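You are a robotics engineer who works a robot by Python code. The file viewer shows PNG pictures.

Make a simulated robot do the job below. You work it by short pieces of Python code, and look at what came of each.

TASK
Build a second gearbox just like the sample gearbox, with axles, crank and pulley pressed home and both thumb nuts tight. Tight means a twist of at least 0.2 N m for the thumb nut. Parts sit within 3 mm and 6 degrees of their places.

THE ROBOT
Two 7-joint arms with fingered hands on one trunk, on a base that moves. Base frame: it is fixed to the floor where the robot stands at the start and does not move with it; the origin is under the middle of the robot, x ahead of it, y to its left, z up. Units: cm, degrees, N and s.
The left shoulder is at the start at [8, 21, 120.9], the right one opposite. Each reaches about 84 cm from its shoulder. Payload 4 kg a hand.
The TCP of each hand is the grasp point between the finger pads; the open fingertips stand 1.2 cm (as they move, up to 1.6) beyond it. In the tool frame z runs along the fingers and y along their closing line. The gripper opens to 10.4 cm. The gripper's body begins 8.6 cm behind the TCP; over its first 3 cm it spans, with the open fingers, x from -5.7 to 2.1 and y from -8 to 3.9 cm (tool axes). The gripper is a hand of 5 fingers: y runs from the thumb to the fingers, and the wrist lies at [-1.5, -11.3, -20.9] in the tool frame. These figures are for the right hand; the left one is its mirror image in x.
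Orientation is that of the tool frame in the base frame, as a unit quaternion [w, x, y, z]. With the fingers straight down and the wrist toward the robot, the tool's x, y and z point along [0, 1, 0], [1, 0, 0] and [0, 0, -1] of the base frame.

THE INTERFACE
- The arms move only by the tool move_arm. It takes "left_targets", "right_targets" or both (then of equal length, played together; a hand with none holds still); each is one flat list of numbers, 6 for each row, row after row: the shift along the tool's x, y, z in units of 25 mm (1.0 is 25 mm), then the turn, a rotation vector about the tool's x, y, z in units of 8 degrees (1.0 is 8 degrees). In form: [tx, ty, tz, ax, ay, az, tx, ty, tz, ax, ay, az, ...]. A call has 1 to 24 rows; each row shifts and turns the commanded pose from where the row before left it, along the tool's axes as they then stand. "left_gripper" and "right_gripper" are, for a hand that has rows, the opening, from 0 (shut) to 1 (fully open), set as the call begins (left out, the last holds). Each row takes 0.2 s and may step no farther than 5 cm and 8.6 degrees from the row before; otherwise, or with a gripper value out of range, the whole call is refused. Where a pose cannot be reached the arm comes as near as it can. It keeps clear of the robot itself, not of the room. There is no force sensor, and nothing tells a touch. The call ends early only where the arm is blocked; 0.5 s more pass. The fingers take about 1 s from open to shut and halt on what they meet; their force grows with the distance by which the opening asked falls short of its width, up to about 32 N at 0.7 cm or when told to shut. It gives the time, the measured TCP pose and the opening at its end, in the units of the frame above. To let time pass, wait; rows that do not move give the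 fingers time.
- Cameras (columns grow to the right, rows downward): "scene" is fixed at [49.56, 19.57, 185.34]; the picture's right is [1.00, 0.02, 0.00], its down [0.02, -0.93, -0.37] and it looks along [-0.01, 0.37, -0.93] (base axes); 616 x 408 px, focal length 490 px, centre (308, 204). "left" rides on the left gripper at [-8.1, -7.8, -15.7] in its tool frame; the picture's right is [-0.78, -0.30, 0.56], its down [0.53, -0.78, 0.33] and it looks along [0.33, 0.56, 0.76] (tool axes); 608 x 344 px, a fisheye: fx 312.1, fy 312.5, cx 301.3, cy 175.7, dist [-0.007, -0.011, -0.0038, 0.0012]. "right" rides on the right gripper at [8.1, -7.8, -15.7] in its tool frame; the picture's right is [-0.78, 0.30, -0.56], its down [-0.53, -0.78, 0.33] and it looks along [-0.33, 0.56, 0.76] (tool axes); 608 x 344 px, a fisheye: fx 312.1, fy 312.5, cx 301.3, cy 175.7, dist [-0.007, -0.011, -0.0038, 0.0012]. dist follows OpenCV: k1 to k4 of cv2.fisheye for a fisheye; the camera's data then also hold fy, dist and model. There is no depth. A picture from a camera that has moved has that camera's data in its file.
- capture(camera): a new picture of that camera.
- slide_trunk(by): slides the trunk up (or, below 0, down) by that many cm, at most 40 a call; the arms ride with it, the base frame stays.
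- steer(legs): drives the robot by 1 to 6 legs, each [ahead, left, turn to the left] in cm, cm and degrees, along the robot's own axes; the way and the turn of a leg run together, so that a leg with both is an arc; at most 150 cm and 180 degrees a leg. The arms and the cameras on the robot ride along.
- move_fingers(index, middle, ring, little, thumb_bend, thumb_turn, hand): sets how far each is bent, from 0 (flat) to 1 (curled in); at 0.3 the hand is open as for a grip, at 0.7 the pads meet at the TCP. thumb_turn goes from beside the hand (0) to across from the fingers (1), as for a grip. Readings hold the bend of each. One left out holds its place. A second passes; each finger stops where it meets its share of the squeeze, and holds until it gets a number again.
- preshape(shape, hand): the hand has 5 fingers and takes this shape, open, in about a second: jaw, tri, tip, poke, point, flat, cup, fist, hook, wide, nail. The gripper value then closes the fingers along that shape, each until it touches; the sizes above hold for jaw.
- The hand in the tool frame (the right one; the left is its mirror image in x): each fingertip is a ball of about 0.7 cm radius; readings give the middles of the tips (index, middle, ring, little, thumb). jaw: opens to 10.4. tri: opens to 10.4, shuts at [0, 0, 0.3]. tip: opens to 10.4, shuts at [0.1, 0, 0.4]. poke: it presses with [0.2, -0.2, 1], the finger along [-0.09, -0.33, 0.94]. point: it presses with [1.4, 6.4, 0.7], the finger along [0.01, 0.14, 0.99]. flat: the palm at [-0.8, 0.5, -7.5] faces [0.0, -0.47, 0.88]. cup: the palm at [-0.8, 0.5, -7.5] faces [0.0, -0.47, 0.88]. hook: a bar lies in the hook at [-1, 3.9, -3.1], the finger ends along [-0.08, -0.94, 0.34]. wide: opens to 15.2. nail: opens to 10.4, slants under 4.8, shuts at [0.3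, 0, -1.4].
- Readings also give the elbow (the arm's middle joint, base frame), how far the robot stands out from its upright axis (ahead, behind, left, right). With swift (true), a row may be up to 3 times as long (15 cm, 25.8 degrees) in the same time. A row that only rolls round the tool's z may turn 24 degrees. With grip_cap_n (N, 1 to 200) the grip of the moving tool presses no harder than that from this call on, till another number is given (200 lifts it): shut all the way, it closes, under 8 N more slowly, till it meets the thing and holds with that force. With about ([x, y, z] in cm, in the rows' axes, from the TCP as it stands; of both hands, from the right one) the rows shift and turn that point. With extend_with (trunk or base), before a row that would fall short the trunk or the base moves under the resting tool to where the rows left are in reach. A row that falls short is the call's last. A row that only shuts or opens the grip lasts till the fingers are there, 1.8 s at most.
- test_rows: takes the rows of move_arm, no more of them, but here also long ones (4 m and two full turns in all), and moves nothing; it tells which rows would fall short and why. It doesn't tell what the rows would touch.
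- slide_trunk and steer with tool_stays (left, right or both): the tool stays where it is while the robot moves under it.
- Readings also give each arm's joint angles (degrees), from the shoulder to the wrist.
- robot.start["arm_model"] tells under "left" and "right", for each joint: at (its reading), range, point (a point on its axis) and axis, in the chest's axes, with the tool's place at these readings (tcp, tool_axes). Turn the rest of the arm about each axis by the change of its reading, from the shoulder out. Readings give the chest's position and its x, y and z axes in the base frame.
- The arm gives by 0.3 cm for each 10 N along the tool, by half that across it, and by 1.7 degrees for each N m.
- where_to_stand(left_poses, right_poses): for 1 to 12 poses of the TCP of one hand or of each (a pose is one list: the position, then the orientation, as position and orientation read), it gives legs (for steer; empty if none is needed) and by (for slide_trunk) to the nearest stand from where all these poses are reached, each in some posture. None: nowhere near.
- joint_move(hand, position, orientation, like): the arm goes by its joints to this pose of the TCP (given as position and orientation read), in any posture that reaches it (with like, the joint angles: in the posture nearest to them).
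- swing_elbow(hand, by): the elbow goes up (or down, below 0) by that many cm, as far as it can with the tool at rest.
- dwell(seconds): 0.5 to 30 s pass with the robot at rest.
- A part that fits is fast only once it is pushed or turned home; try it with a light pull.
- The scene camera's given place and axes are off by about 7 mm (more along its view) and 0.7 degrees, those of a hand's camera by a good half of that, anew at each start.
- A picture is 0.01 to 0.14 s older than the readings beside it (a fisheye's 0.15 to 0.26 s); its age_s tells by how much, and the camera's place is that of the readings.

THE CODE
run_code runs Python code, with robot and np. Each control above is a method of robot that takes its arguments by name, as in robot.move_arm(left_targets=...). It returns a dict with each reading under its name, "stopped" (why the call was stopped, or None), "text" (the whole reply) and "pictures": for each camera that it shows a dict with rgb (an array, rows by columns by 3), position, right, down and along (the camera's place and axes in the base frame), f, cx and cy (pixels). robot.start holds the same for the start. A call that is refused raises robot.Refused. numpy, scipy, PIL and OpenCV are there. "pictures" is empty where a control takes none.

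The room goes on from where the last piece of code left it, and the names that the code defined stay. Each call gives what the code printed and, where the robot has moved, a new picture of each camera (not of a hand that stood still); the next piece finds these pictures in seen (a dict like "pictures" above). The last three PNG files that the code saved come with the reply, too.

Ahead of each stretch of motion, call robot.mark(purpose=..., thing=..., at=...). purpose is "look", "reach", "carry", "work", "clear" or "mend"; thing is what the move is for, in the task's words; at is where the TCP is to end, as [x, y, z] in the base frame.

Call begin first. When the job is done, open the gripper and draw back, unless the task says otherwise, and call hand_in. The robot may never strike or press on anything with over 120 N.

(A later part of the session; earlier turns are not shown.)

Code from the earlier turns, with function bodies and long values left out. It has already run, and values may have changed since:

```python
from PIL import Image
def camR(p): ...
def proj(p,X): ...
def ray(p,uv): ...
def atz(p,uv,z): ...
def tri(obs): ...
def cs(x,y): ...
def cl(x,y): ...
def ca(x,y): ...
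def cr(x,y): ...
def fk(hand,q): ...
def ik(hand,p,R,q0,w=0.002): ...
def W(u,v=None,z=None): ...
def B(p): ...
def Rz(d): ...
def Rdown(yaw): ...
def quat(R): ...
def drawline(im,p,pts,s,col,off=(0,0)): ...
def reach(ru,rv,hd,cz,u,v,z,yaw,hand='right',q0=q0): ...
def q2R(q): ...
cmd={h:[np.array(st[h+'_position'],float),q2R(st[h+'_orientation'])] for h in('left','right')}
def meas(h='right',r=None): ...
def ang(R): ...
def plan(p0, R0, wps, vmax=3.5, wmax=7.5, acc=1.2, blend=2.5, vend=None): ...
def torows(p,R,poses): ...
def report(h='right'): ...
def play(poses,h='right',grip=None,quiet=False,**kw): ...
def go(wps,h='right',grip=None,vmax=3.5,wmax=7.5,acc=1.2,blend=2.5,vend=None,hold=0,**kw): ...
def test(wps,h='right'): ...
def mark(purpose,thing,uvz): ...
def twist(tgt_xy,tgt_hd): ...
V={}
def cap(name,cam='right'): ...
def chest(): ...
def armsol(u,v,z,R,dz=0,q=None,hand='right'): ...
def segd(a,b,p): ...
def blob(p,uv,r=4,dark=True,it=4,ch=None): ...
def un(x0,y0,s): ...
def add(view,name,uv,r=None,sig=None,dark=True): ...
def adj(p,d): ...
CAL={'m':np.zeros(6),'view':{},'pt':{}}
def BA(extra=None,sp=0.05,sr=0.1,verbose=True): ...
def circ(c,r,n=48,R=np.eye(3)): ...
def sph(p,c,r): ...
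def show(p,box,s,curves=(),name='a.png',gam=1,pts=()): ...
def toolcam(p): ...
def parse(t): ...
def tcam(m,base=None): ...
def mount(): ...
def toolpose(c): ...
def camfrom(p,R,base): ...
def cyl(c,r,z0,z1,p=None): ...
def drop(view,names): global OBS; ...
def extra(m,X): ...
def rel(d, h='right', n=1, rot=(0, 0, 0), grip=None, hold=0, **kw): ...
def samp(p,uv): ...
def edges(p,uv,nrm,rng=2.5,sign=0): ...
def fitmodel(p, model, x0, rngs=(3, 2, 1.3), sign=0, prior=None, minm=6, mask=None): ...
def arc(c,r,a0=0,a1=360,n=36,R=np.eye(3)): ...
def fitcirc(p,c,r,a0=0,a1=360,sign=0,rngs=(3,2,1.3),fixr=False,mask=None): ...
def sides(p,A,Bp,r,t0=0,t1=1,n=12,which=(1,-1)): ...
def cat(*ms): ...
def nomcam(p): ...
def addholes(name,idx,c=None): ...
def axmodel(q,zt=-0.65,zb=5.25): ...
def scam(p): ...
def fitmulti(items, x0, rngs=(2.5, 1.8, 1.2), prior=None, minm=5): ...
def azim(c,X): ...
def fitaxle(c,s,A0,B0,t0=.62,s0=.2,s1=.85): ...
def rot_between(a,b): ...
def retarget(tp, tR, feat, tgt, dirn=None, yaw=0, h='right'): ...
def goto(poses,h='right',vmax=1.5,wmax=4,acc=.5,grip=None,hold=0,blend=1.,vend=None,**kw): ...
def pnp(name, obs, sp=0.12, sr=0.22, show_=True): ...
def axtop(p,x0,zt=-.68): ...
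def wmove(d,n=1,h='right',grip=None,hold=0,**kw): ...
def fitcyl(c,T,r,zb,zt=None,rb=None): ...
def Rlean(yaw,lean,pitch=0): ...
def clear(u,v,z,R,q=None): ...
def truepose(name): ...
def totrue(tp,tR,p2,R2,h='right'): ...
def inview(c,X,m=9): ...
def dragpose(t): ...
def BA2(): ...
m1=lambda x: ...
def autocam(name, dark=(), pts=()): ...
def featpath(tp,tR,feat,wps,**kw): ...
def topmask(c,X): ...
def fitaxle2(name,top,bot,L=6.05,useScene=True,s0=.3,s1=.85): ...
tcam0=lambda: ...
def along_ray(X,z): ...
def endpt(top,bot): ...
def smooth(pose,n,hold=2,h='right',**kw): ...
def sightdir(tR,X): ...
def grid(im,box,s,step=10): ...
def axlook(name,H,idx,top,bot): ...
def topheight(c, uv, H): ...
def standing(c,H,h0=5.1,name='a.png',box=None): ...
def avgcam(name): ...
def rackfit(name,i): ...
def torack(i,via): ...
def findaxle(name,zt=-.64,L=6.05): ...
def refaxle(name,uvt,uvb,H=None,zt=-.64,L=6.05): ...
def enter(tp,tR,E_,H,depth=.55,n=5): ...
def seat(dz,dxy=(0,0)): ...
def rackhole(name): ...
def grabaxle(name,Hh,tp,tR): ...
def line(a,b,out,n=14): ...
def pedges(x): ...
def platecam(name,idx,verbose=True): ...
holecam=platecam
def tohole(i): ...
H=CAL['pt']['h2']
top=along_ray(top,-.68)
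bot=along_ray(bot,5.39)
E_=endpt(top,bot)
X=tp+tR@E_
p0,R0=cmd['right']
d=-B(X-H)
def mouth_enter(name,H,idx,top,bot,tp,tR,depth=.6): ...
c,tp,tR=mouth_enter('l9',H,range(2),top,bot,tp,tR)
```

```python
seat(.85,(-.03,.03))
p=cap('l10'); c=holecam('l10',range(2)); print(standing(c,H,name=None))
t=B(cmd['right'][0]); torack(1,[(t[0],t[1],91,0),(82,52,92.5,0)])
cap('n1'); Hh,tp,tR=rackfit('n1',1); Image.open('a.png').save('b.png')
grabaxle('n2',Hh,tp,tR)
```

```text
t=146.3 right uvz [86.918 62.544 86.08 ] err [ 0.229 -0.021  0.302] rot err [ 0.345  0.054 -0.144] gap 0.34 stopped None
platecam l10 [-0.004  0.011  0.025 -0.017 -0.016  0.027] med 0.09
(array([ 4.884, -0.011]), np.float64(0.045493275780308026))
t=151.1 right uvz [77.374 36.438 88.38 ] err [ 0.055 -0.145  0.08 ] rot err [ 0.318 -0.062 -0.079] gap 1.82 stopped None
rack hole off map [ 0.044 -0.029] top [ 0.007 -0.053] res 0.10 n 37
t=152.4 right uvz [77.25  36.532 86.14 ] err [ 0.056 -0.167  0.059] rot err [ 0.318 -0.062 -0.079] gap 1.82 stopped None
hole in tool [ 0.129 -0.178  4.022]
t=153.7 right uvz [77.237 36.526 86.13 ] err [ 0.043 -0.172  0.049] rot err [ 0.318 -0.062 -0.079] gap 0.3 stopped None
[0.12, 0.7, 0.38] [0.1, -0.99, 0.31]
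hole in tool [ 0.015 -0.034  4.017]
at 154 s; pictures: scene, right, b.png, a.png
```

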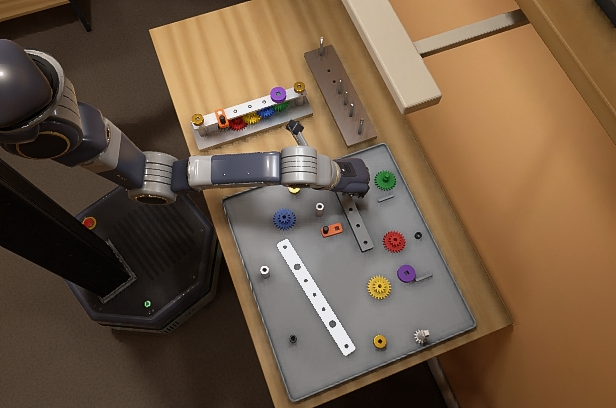

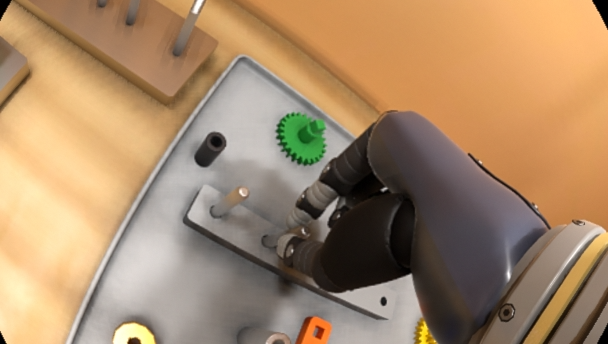

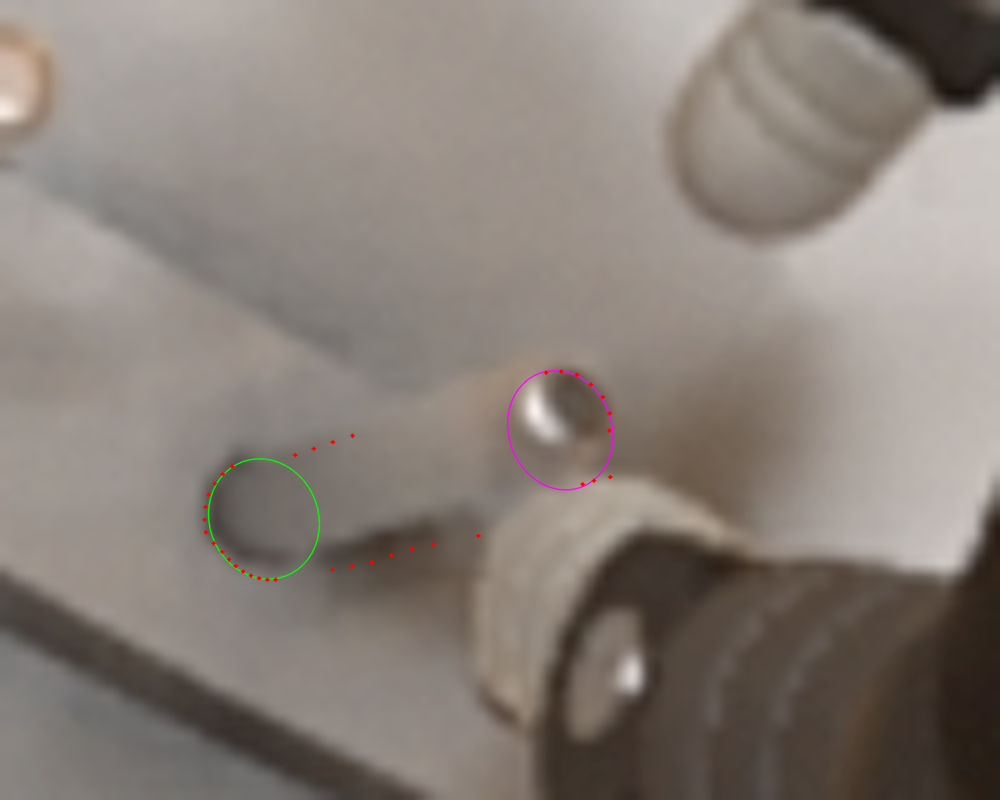

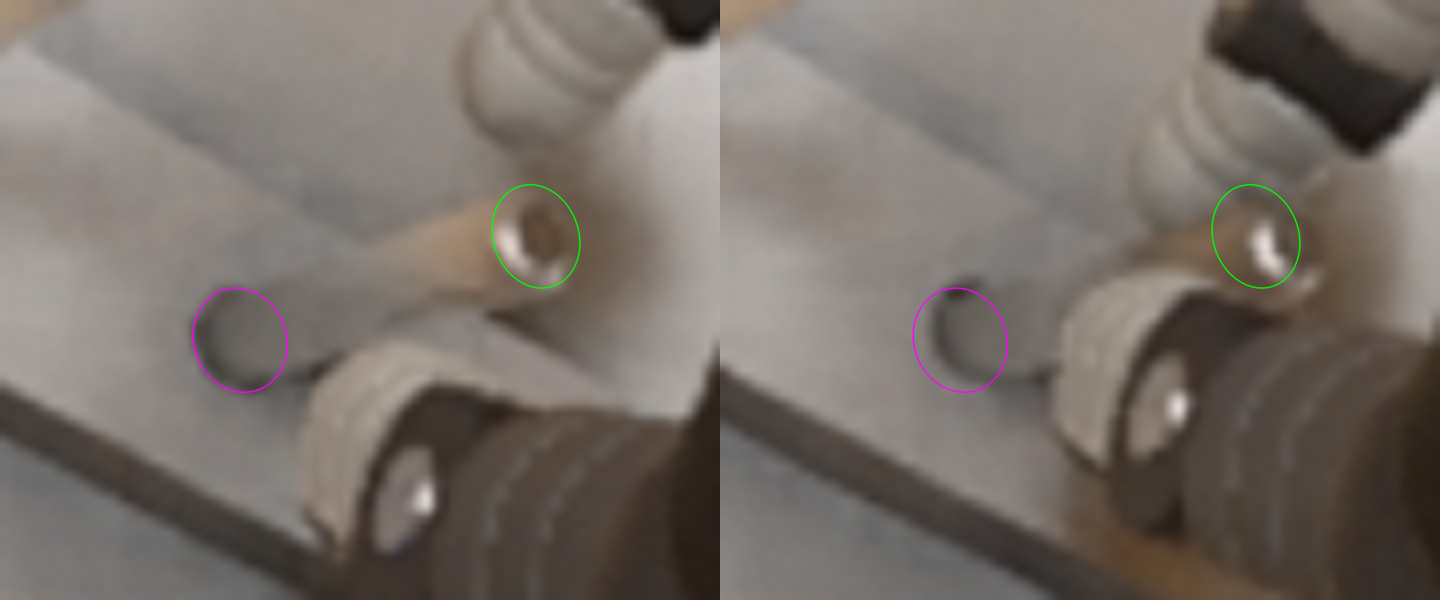

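```python
tohole(1); H=CAL['pt']['h1']
cap('n5'); c=holecam('n5',range(2)); tp,tR=toolpose(c)
show(c,(230,205,330,275),10,[circ(H,.4)],gam=.8)
```

```text
t=159.0 right uvz [86.962 65.989 89.66 ] err [ 0.128 -0.218  0.163] rot err [ 0.254  0.033 -0.079] gap 0.2 stopped None
[0.12, 0.7, 0.38] [0.11, -1.02, 0.26]
platecam n5 [-0.045  0.035  0.005 -0.038 -0.057 -0.003] med 0.08
at 159 s; pictures: scene, right, a.png
```

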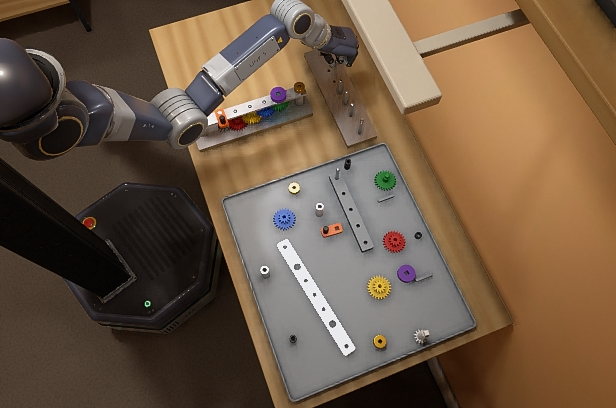

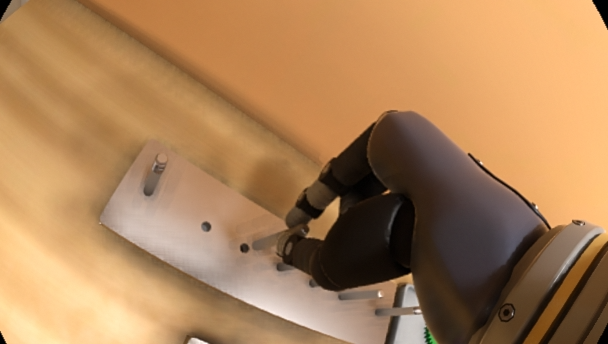

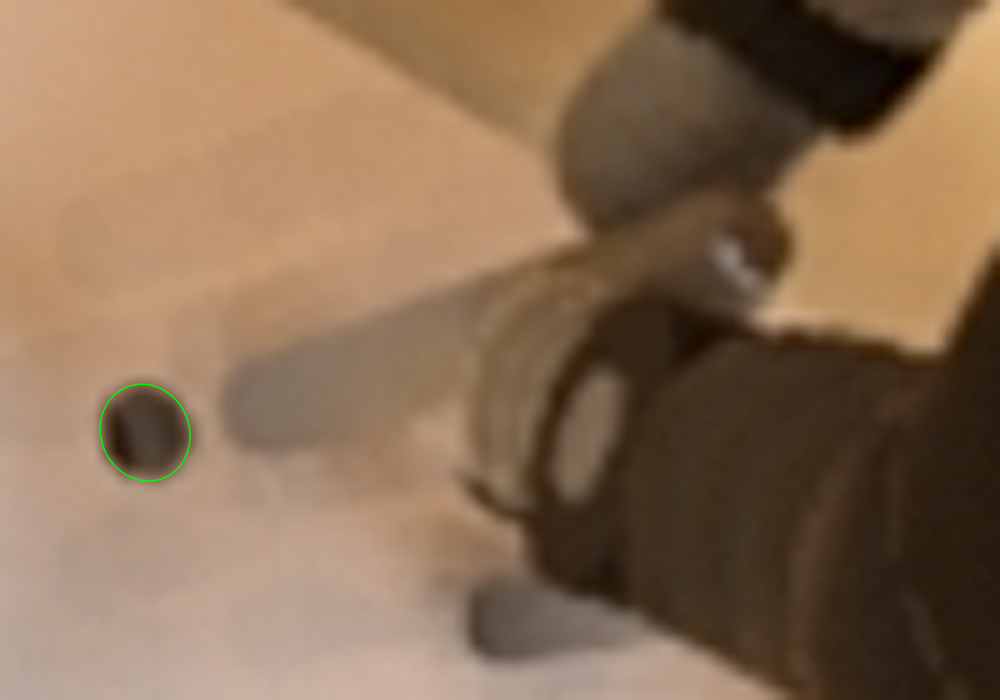

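```python
f=un(230,205,10)
top,bot=refaxle('n5',f(738,250),f(268,400),H,zt=-.66,L=6.07); E_=endpt(top,bot); print('end-hole',B(tp+tR@E_-H))
Image.open('b.png').save('c.png')
pz=retarget(tp,tR,E_,H+[0,0,.45],bot-top)
mark('carry','axle',B(pz[0])); r=smooth(pz,6,hold=1)
c,tp,tR=axlook('n6',H,range(1),top,bot)
```

```text
top [ 0.023 -0.086 -0.66 ] bot [ 0.109 -0.214  5.41 ] res 0.12
end-hole [-0.141 -0.023  2.231]
t=160.5 right uvz [86.938 66.117 87.88 ] err [ 0.086 -0.209  0.159] rot err [ 0.383  0.263 -0.146] gap 0.2 stopped None
platecam n6 [ 0.043 -0.045 -0.056  0.049  0.029  0.021] med 0.08
end-hole [ 0.056 -0.01   0.688] along sight [ 0.315 -0.276] tilt [-0.13   0.057]
at 161 s; pictures: scene, right, b.png, c.png, a.png
```

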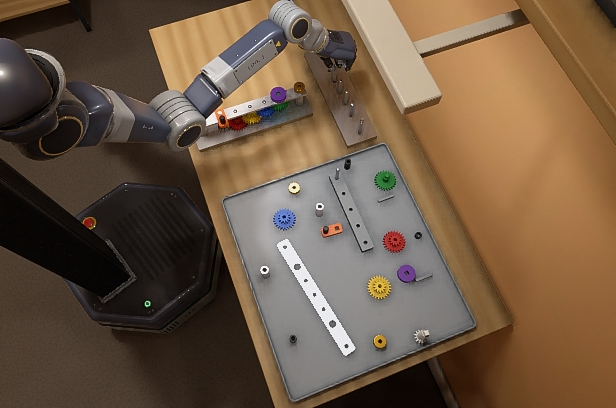

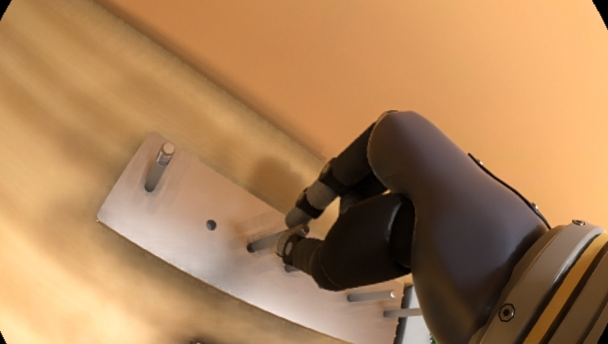

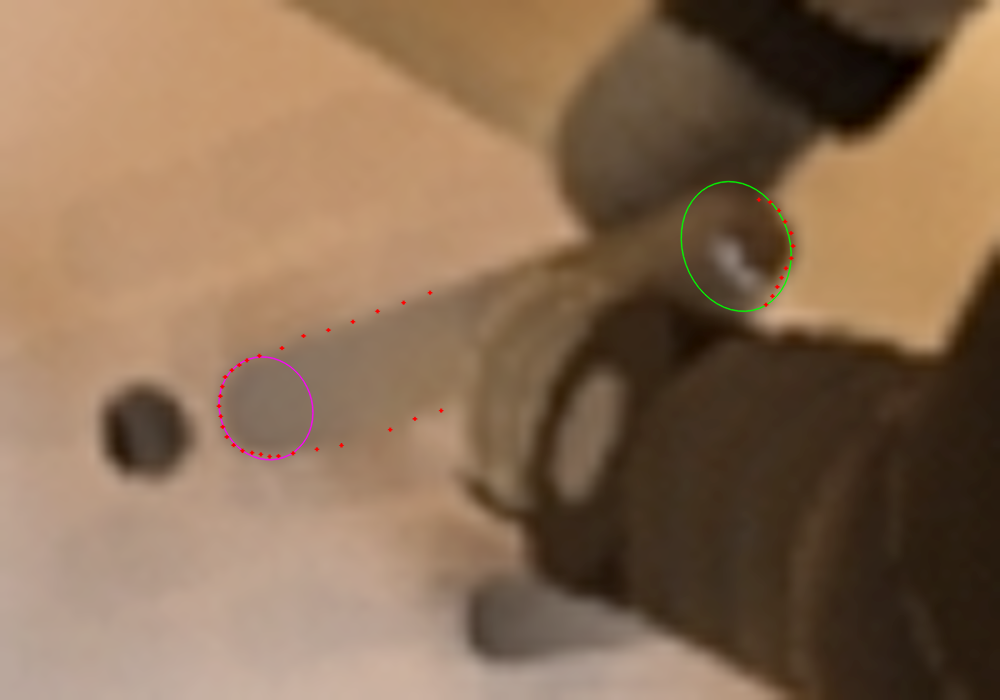

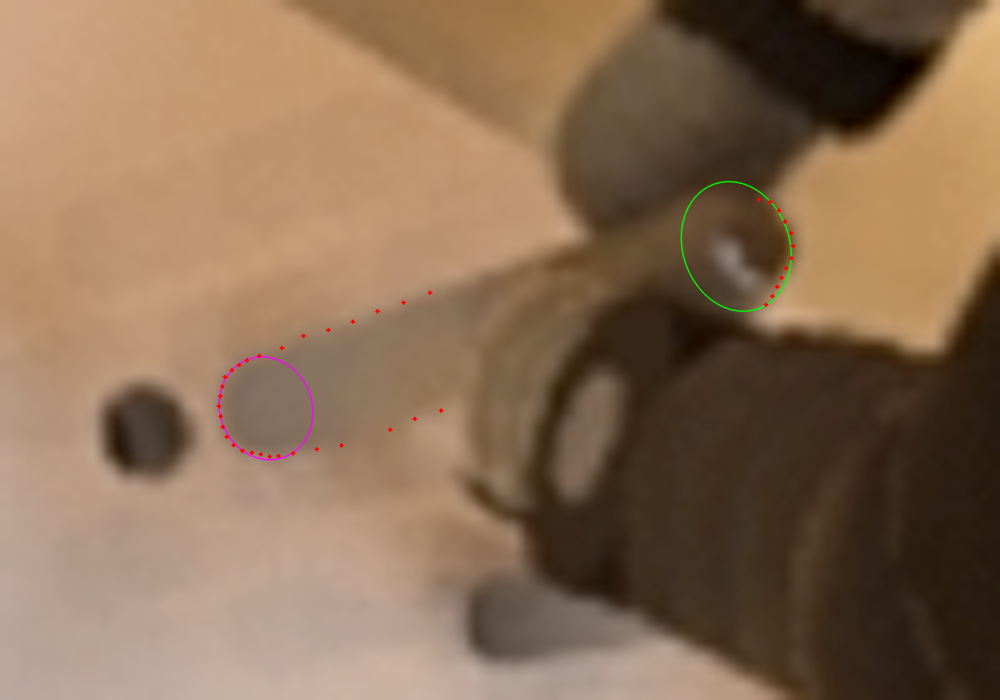

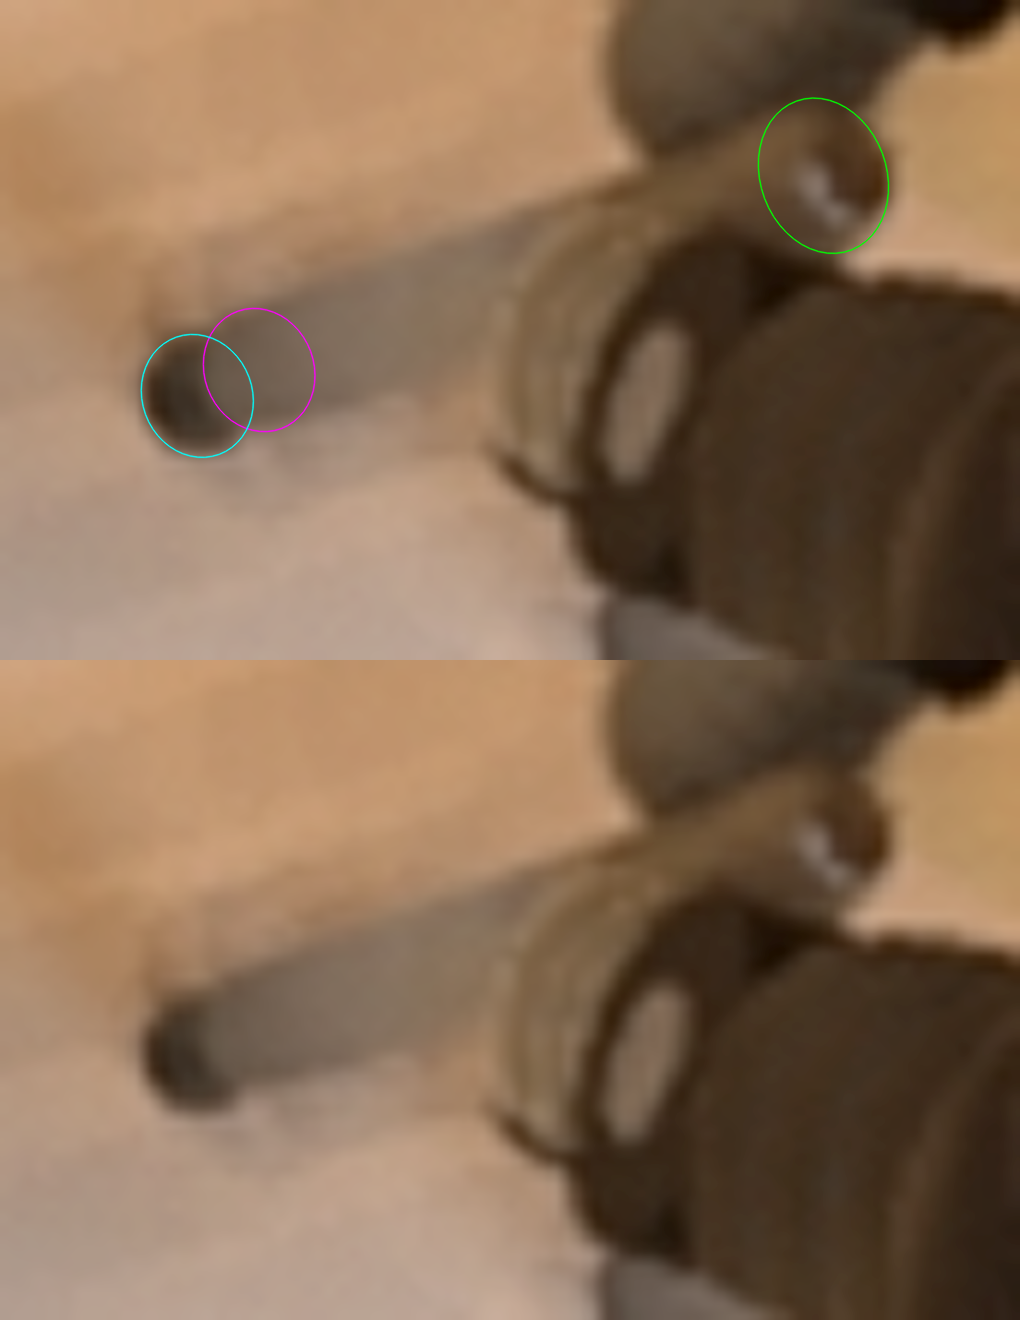

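```python
def axlook(name,H,idx,top,bot):
    p=cap(name); c=holecam(name,idx,False); tp,tR=toolpose(c); E_=endpt(top,bot); X=tp+tR@E_; d=B(tR@(bot-top))
    print('end-hole',B(X-H),'along sight',B(X+sightdir(tR,E_)*(X[2]-H[2])-H)[:2],'tilt',np.degrees(d[:2]/-d[2]))
    IM.append(show(c,(240,218,315,262),8,[circ(tp+tR@top,.39),circ(tp+tR@bot,.39),circ(H,.4)],name=None,gam=.8))
    return c,tp,tR
IM=[]
def flush(horizontal=True):
    global IM
    if IM:
        h=max(i.shape[0] for i in IM); w=max(i.shape[1] for i in IM)
        ims=[np.pad(i,((0,h-i.shape[0]),(0,0 if horizontal else w-i.shape[1]),(0,0))) for i in IM]
        Image.fromarray(np.hstack(ims) if horizontal else np.vstack(ims)).save('a.png')
    IM=[]
def mouth_enter(name,H,idx,top,bot,tp,tR,depth=.6):
    E_=endpt(top,bot)
    pz=retarget(tp,tR,E_,H+[0,0,.1]); mark('carry','axle',B(pz[0])); smooth(pz,3,hold=1,quiet=True)
    c,tp,tR=axlook(name+'a',H,idx,top,bot)
    X=tp+tR@E_; off=(X+sightdir(tR,E_)*(X[2]-H[2])*.3-H)[:2]
    if np.linalg.norm(off)>.16: print('too far off',off); return c,tp,tR
    p0,R0=cmd['right']; d=np.r_[-off,0]; dz=X[2]-H[2]+depth; mark('work','axle',B(p0+d-[0,0,dz]))
    r=play([(p0+d*a-[0,0,dz*b],R0) for a,b in ((.6,0.02),(1,.1),(1,.35),(1,.7),(1,1),(1,1))]); print(r['right_fingertips'][0],r['right_fingertips'][4])
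    return axlook(name+'b',H,idx,top,bot)
c,tp,tR=mouth_enter('n7',H,range(1),top,bot,tp,tR); flush()
```

```text
end-hole [-0.045 -0.029 -0.079] along sight [-0.075  0.003] tilt [ 0.105 -0.184]
t=162.9 right uvz [86.913 66.321 86.8  ] err [ 0.06  -0.03   0.187] rot err [ 0.162 -0.025 -0.146] gap 0.2 stopped None
[0.12, 0.7, 0.38] [-0.04, -0.99, 0.35]
end-hole [ 0.09   0.055 -0.44 ] along sight [-0.079  0.228] tilt [ 0.184 -0.184]
at 163 s; pictures: scene, right, a.png
```

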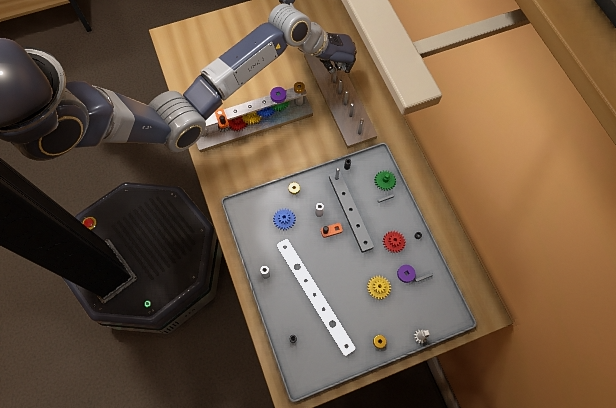

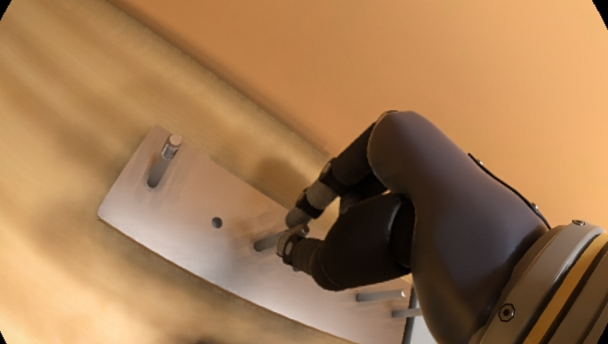

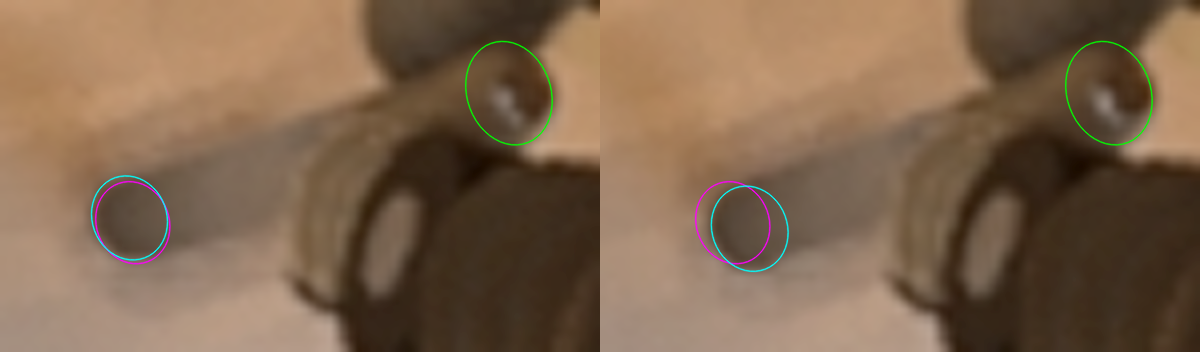

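```python
import inspect
print(B(cmd['right'][0]))
```

```text
[86.853 66.351 86.613]
at 163 s; pictures: none, as the robot has not moved
```

```python
seat(.8,(-.05,-.03))
t=B(cmd['right'][0]); torack(0,[(t[0],t[1],91,0),(82,54,92.5,0)]); cap('o1'); Hh,tp,tR=rackfit('o1',0)
```

```text
t=164.2 right uvz [87.063 66.239 86.2  ] err [ 0.26  -0.083  0.387] rot err [ 0.038 -0.248 -0.24 ] gap 0.2 stopped None
t=168.9 right uvz [77.364 40.444 88.54 ] err [ 0.088 -0.348  0.24 ] rot err [ 0.413  0.002 -0.079] gap 1.86 stopped None
rack hole off map [0.108 0.037] top [0.048 0.046] res 0.12 n 37
at 169 s; pictures: scene, right, a.png
```

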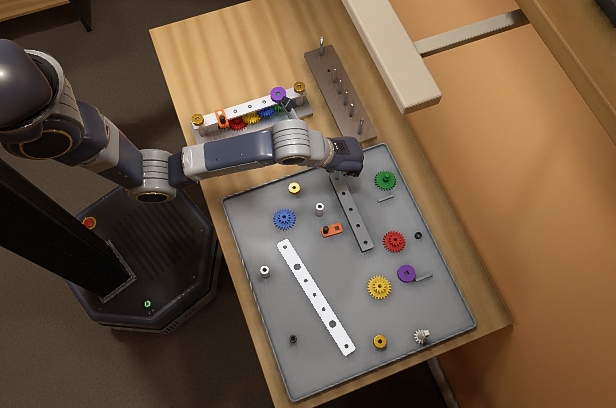

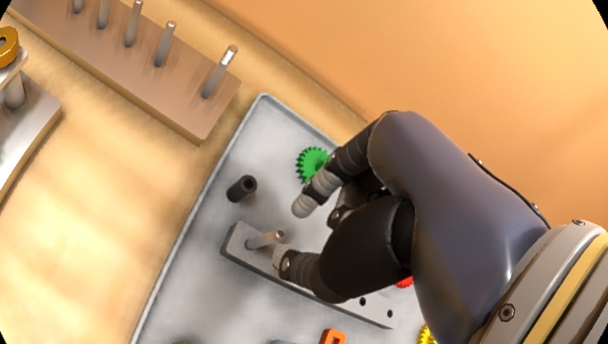

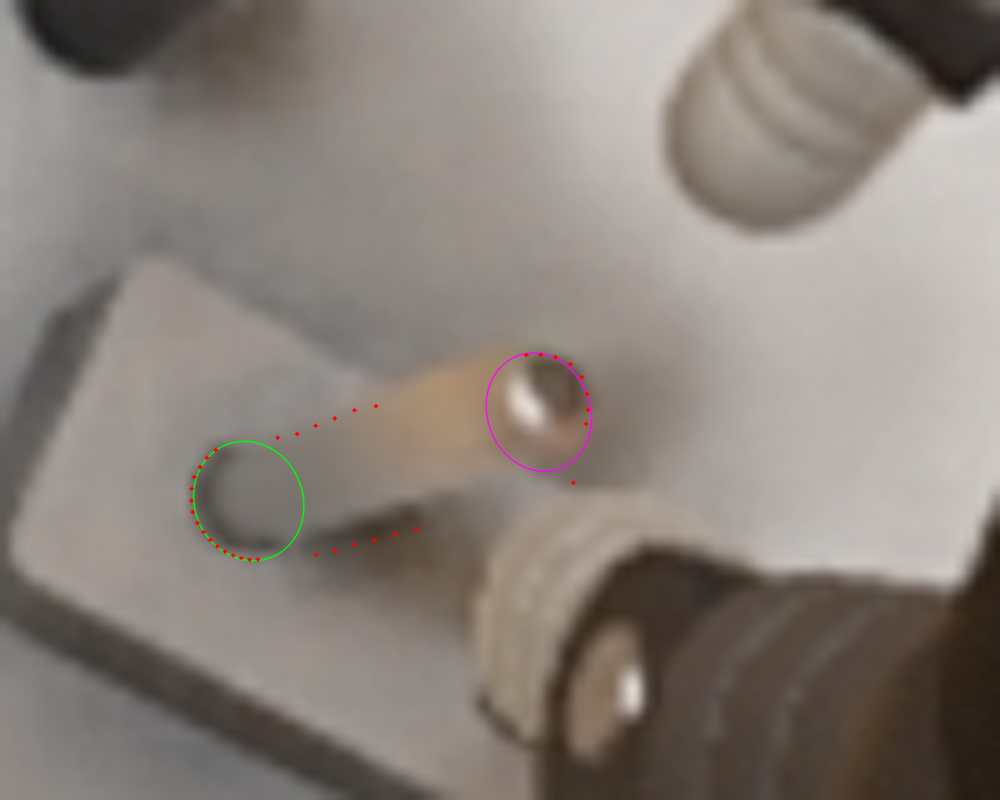

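```python
grabaxle('o2',Hh,tp,tR)
```

```text
t=170.4 right uvz [77.38  40.804 86.   ] err [ 0.102 -0.218  0.096] rot err [ 0.413  0.002 -0.079] gap 1.86 stopped None
hole in tool [-0.107 -0.087  3.993]
t=172.2 right uvz [77.298 40.6   86.1  ] err [ 0.026 -0.245  0.196] rot err [ 0.413  0.002 -0.079] gap 0.51 stopped None
[0.2, 0.77, 0.37] [0.04, -1.03, 0.25]
hole in tool [ 0.139 -0.102  3.964]
at 172 s; pictures: scene, right, a.png
```

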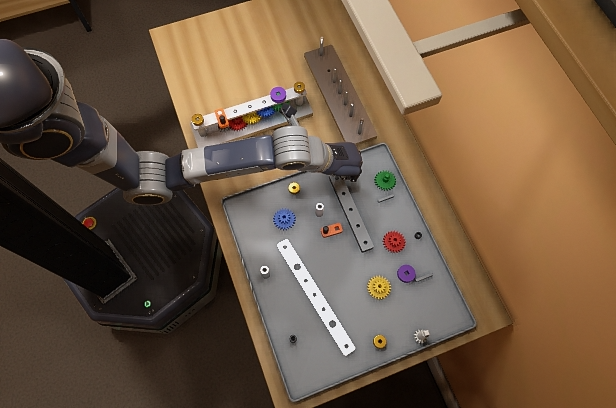

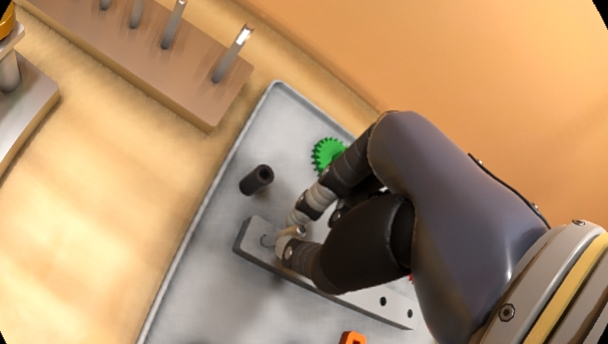

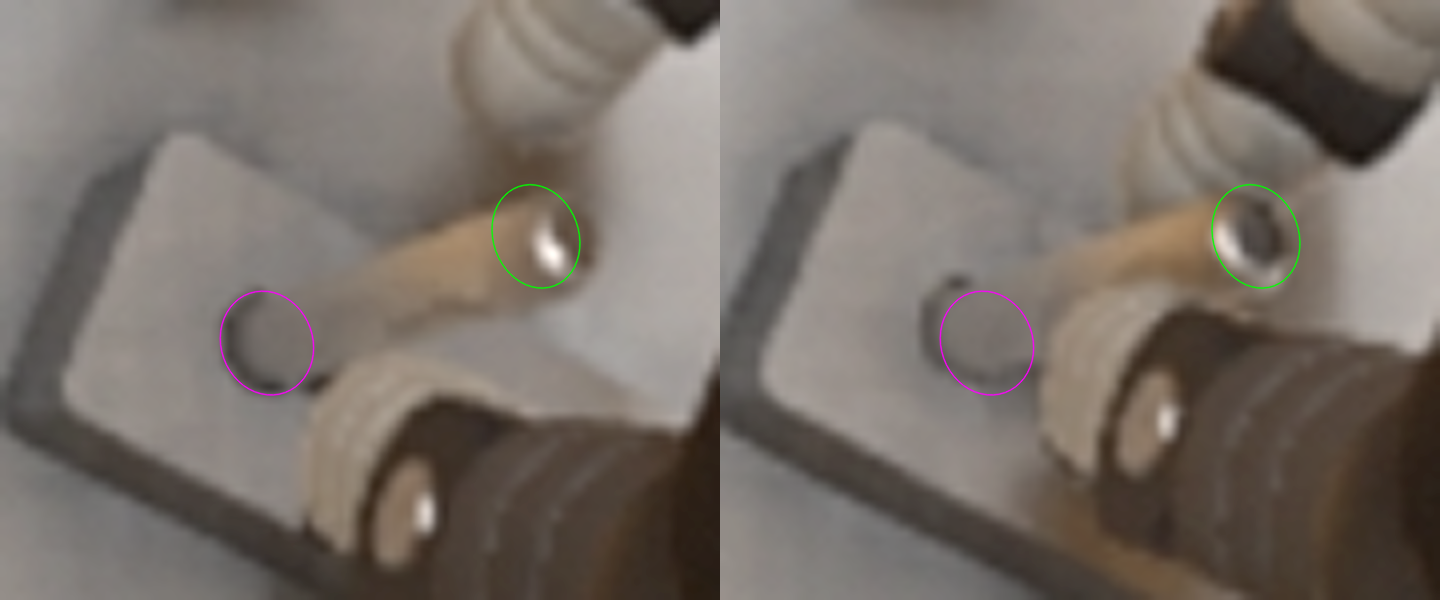

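```python
tohole(0); H=CAL['pt']['h0']; cap('o5'); c=holecam('o5',[0]); tp,tR=toolpose(c); show(c,(230,205,330,275),10,[circ(H,.4)],gam=.8);
```

```text
t=176.9 right uvz [87.06  69.648 89.77 ] err [ 0.245 -0.161  0.273] rot err [ 0.413  0.002 -0.143] gap 0.12 stopped None
[0.06, 0.7, 0.51] [0.12, -1.27, 0.29]
platecam o5 [-0.028  0.024  0.039 -0.029 -0.026  0.025] med 0.07
at 177 s; pictures: scene, right, a.png
```

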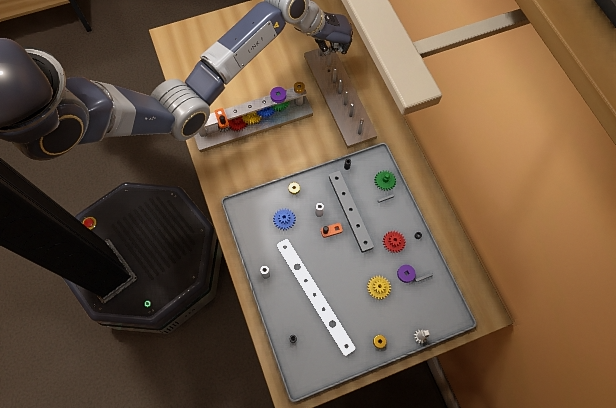

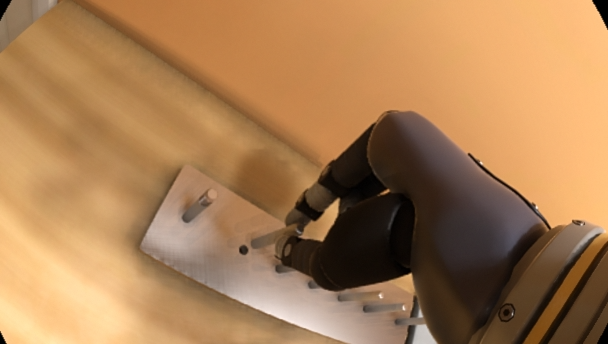

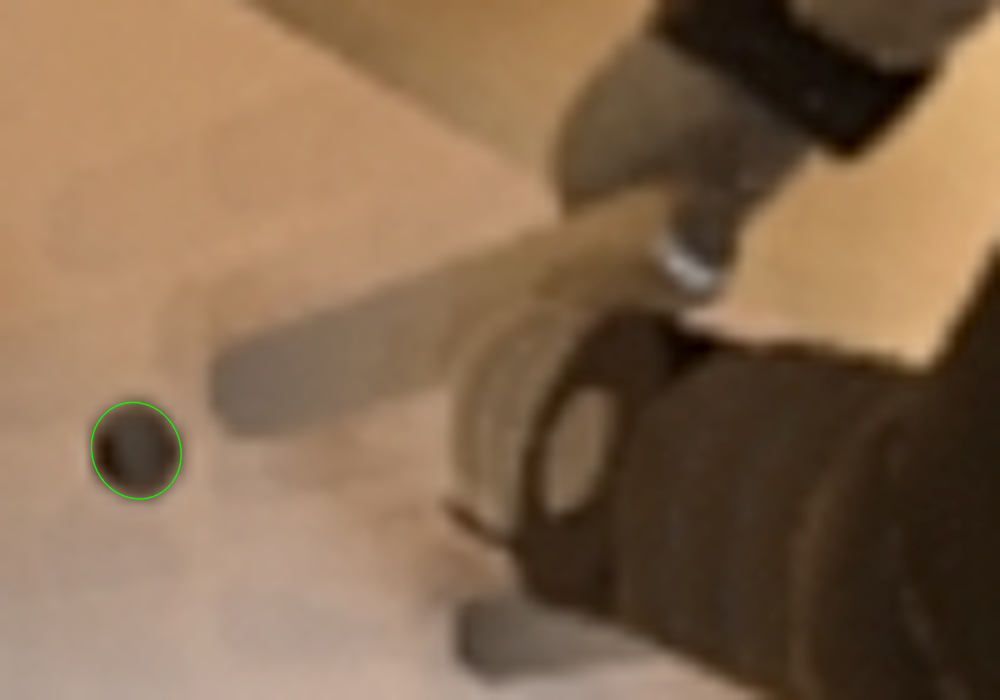

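```python
for k in V:
    if k[0] in 'klmno' and 'tips' in V[k]: print(k,V[k]['tips'][0],V[k]['tips'][4])
cap('o5b'); 
f=un(230,205,10); top,bot=refaxle('o5b',f(690,240),f(255,388),H,zt=-.66,L=6.07)
```

```text
m1 [-0.03, 1.98, 0.39] [0.01, -2.16, 0.31]
m2 [0.03, 1.67, 0.45] [-0.02, -1.76, 0.34]
m3 [0.03, 1.67, 0.45] [-0.02, -1.76, 0.34]
m4 [0.03, 1.67, 0.45] [-0.12, -1.87, 0.38]
m5 [0.01, 1.39, 0.45] [0.06, -1.07, 0.28]
m6 [0.08, 0.8, 0.47] [-0.07, -0.62, 0.31]
m7 [0.29, 1.6, -1.41] [0.18, -1.72, -1.59]
m8 [0.32, 1.73, -1.44] [0.26, -1.68, -1.48]
m9 [0.43, 0.72, -1.36] [0.35, -1.13, -1.49]
m10 [0.34, 0.41, -1.37] [0.23, -0.83, -1.42]
m11 [0.0, 1.48, 0.44] [0.01, -1.68, 0.26]
m12 [0.06, 0.79, 0.57] [0.0, -0.85, 0.35]
m13 [0.07, 0.7, 0.4] [-0.01, -0.82, 0.34]
m14 [0.07, 0.7, 0.4] [0.08, -0.79, 0.13]
m15 [-0.01, 1.49, 0.4] [0.02, -1.31, 0.2]
m16 [-0.08, 1.72, 0.45] [0.03, -1.9, 0.18]
m17 [0.14, 0.7, 0.35] [0.08, -1.09, 0.22]
m18 [0.1, 0.57, 0.42] [0.08, -1.09, 0.22]
m19 [0.1, 0.57, 0.42] [0.06, -1.06, 0.2]
m20 [-0.01, 0.73, 0.41] [-0.01, -1.22, 0.23]
k1 [0.0, 1.74, 0.43] [0.02, -1.83, 0.21]
k2 [0.1, 0.66, 0.49] [-0.03, -1.01, 0.26]
k3 [0.09, 1.51, 0.48] [-0.01, -1.68, 0.26]
k4 [0.2, 0.97, 0.42] [-0.05, -0.85, 0.19]
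k5 [0.11, 0.95, 0.41] [0.05, -0.89, 0.32]
k6 [0.16, 0.96, 0.33] [-0.16, -0.91, 0.3]
k7 [0.1, 0.98, 0.47] [-0.01, -0.93, 0.31]
k8 [0.1, 0.98, 0.47] [-0.01, -0.93, 0.31]
k9 [0.1, 0.98, 0.47] [-0.01, -0.93, 0.31]
k10 [0.1, 0.98, 0.47] [-0.01, -0.93, 0.31]
k11 [0.03, 1.84, 0.38] [0.05, -1.8, 0.28]
l1 [0.03, 1.84, 0.38] [0.05, -1.8, 0.28]
l2o [0.03, 1.84, 0.38] [0.05, -1.8, 0.28]
l2 [0.1, 0.87, 0.43] [0.02, -0.91, 0.31]
l5 [0.26, 0.89, 0.36] [0.16, -0.81, 0.31]
l6 [0.26, 0.89, 0.36] [0.16, -0.81, 0.31]
l7 [0.11, 0.8, 0.38] [0.16, -0.81, 0.31]
l8 [0.11, 0.8, 0.38] [0.16, -0.81, 0.31]
l9a [0.11, 0.8, 0.38] [0.16, -0.81, 0.31]
l9b [0.11, 0.8, 0.38] [0.16, -0.81, 0.31]
l10 [0.03, 1.74, 0.35] [0.03, -1.67, 0.29]
n1 [0.03, 1.74, 0.35] [0.03, -1.67, 0.29]
n2o [0.03, 1.74, 0.35] [0.03, -1.67, 0.29]
n2 [0.12, 0.7, 0.38] [0.1, -0.99, 0.31]
n5 [0.12, 0.7, 0.38] [0.11, -1.02, 0.26]
n6 [0.12, 0.7, 0.38] [0.11, -1.02, 0.26]
n7a [0.12, 0.7, 0.38] [0.11, -1.02, 0.26]
n7b [0.12, 0.7, 0.38] [-0.04, -0.99, 0.35]
o1 [-0.04, 1.64, 0.44] [0.02, -1.86, 0.32]
o2o [-0.04, 1.64, 0.44] [0.02, -1.86, 0.32]
o2 [0.2, 0.77, 0.37] [0.04, -1.03, 0.25]
o5 [0.06, 0.7, 0.51] [0.12, -1.27, 0.29]
Traceback (most recent call last):
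  File "code92", line 4, in <module>
    f=un(230,205,10); top,bot=refaxle('o5b',f(690,240),f(255,388),H,zt=-.66,L=6.07)
                              ~~~~~~~^^^^^^^^^^^^^^^^^^^^^^^^^^^^^^^^^^^^^^^^^^^^^^
  File "code72", line 4, in refaxle
    hu=proj(CAL['C'][name],H)[0] if H is not None else np.array([0,0])
            ~~~~~~~~^^^^^^
KeyError: 'o5b'
at 177 s; pictures: none, as the robot has not moved
```

```python
f=un(230,205,10); top,bot=refaxle('o5',f(690,240),f(255,388),H,zt=-.66,L=6.07)
q=tcam(CAL['m'],V['o5'])
ims=[show(tcam(CAL['m'],V[k]),(245,210,315,260),8,[circ(top,.39),circ(bot,.39)],name=None,gam=.8) for k in ('o2','o5b','n5','l5')]
Image.fromarray(np.vstack([np.hstack(ims[:2]),np.hstack(ims[2:])])).save('a.png')
```

```text
top [ 0.347 -0.213 -0.66 ] bot [ 0.254 -0.14   5.41 ] res 0.14
at 177 s; pictures: b.png, a.png
```

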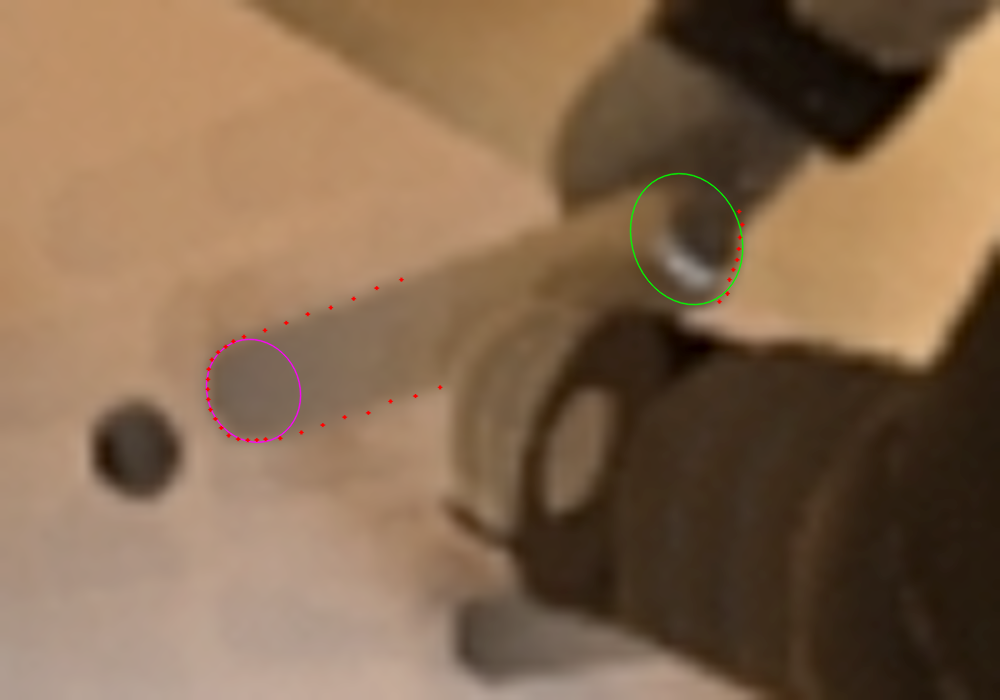

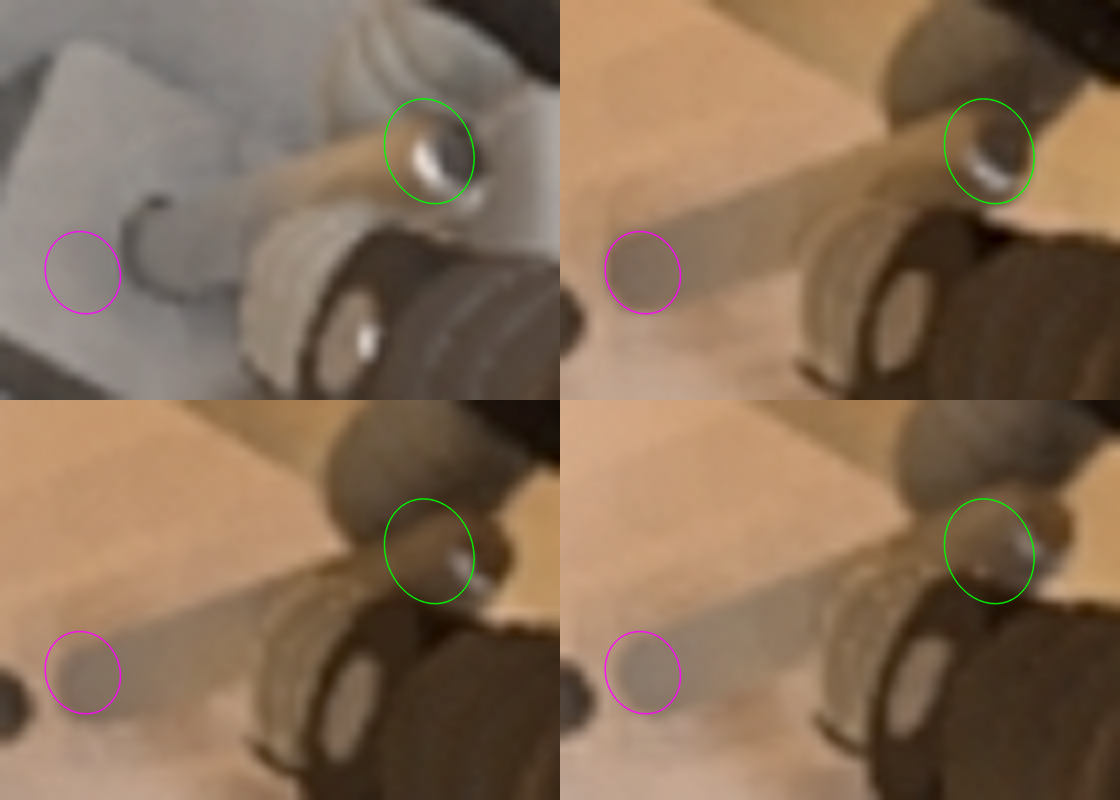

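```python
for k in ('l2','n2','o2'): print(k,rackhole(k),B(V[k]['tcp'][0]))
for i in range(5): print(B(CAL['pt']['a%d'%i]),B(CAL['pt']['r%d'%i]))
ims=[show(tcam(CAL['m'],V[k]),(245,210,315,260),8,[circ(top,.39),circ(bot,.39)],name=None,gam=.8) for k in ('o2o','o2','n2o','n2')]
Image.fromarray(np.vstack([np.hstack(ims[:2]),np.hstack(ims[2:])])).save('a.png')
```

```text
l2 [0.046 0.066 4.047] [77.195 32.445 86.06 ]
n2 [ 0.015 -0.034  4.017] [77.237 36.526 86.13 ]
o2 [ 0.139 -0.102  3.964] [77.298 40.6   86.1  ]
[77.05  40.771 86.85 ] [77.106 40.792 82.065]
[77.086 36.606 86.85 ] [77.149 36.583 82.065]
[77.121 32.425 86.85 ] [77.156 32.401 82.065]
[77.113 28.256 86.85 ] [77.16  28.21  82.064]
[77.151 24.011 86.851] [77.21  23.983 82.065]
at 177 s; pictures: a.png
```

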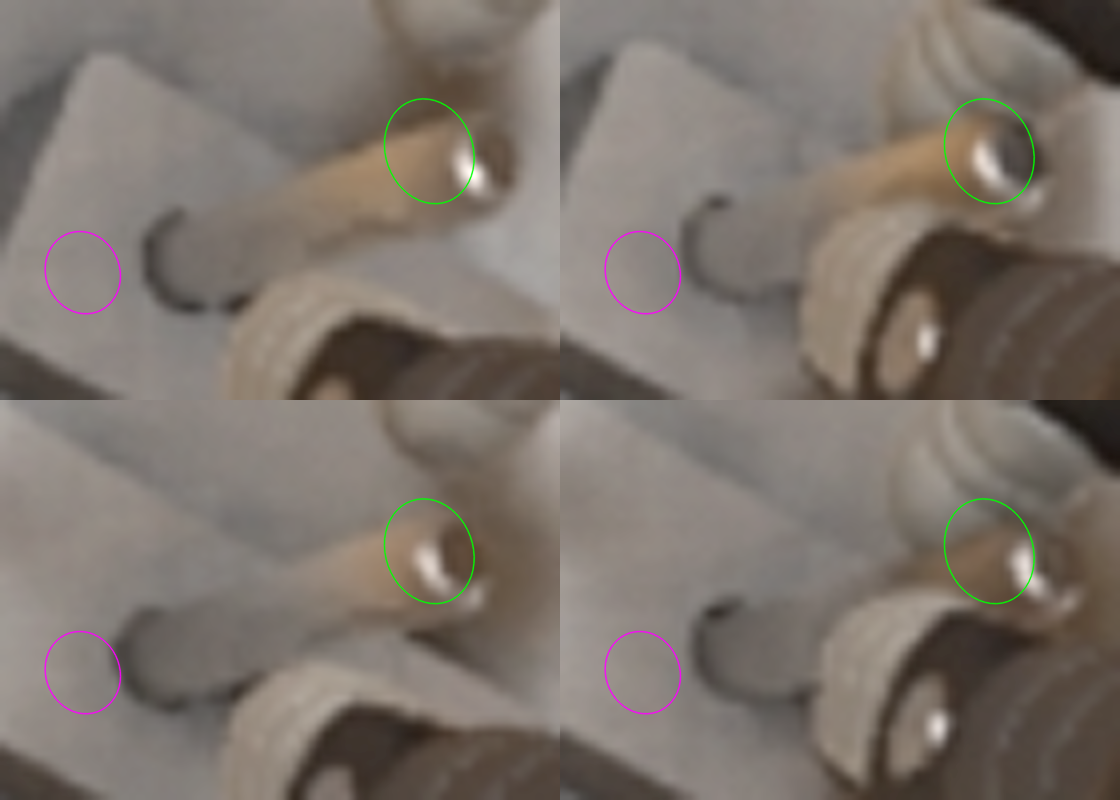

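```python
E_=endpt(top,bot); pz=retarget(tp,tR,E_,H+[0,0,.45],bot-top); mark('carry','axle',B(pz[0])); smooth(pz,6,hold=1); c,tp,tR=axlook('o6',H,[],top,bot); flush()
```

```text
t=178.7 right uvz [86.95  69.455 87.87 ] err [ 0.137 -0.145  0.298] rot err [ 0.02  -0.152 -0.235] gap 0.0 stopped None
end-hole [-0.074 -0.118  0.503] along sight [ 0.1   -0.296] tilt [ 0.207 -0.487]
at 179 s; pictures: scene, right, a.png
```

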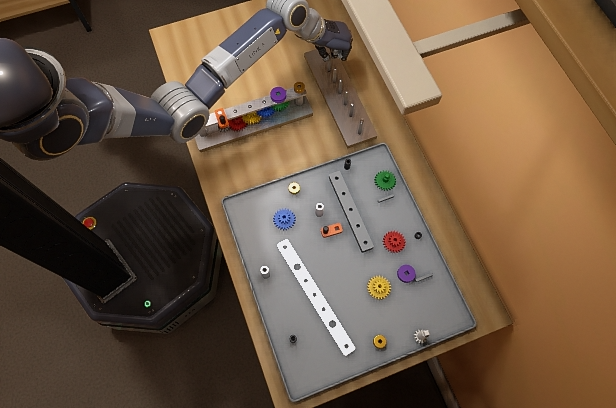

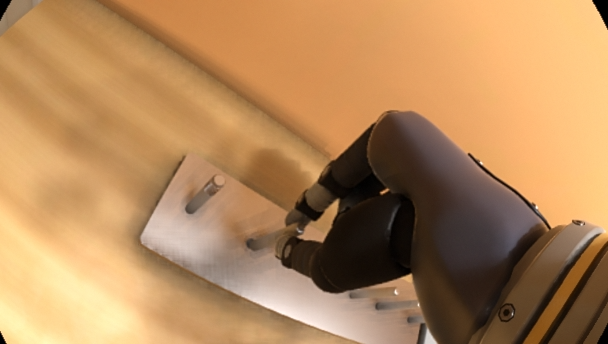

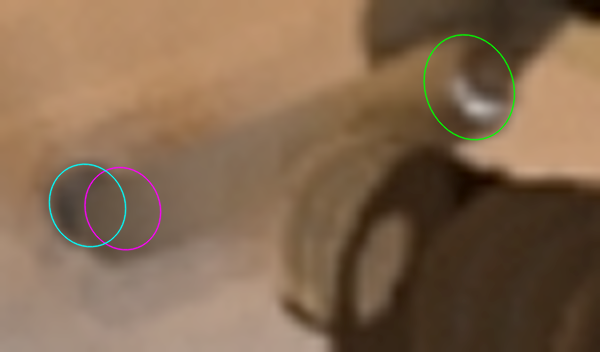

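```python
out=mouth_enter('o7',H,[],top,bot,tp,tR); flush()
```

```text
end-hole [0.002 0.03  0.136] along sight [ 0.049 -0.018] tilt [ 0.247 -0.474]
t=180.8 right uvz [86.861 69.556 86.52 ] err [-0.008 -0.147  0.087] rot err [ 0.084 -0.247 -0.236] gap 0.0 stopped None
[0.06, 0.7, 0.51] [-0.06, -1.18, 0.4]
end-hole [ 0.017  0.082 -0.511] along sight [-0.162  0.262] tilt [ 0.378 -0.371]
at 181 s; pictures: scene, right, a.png
```

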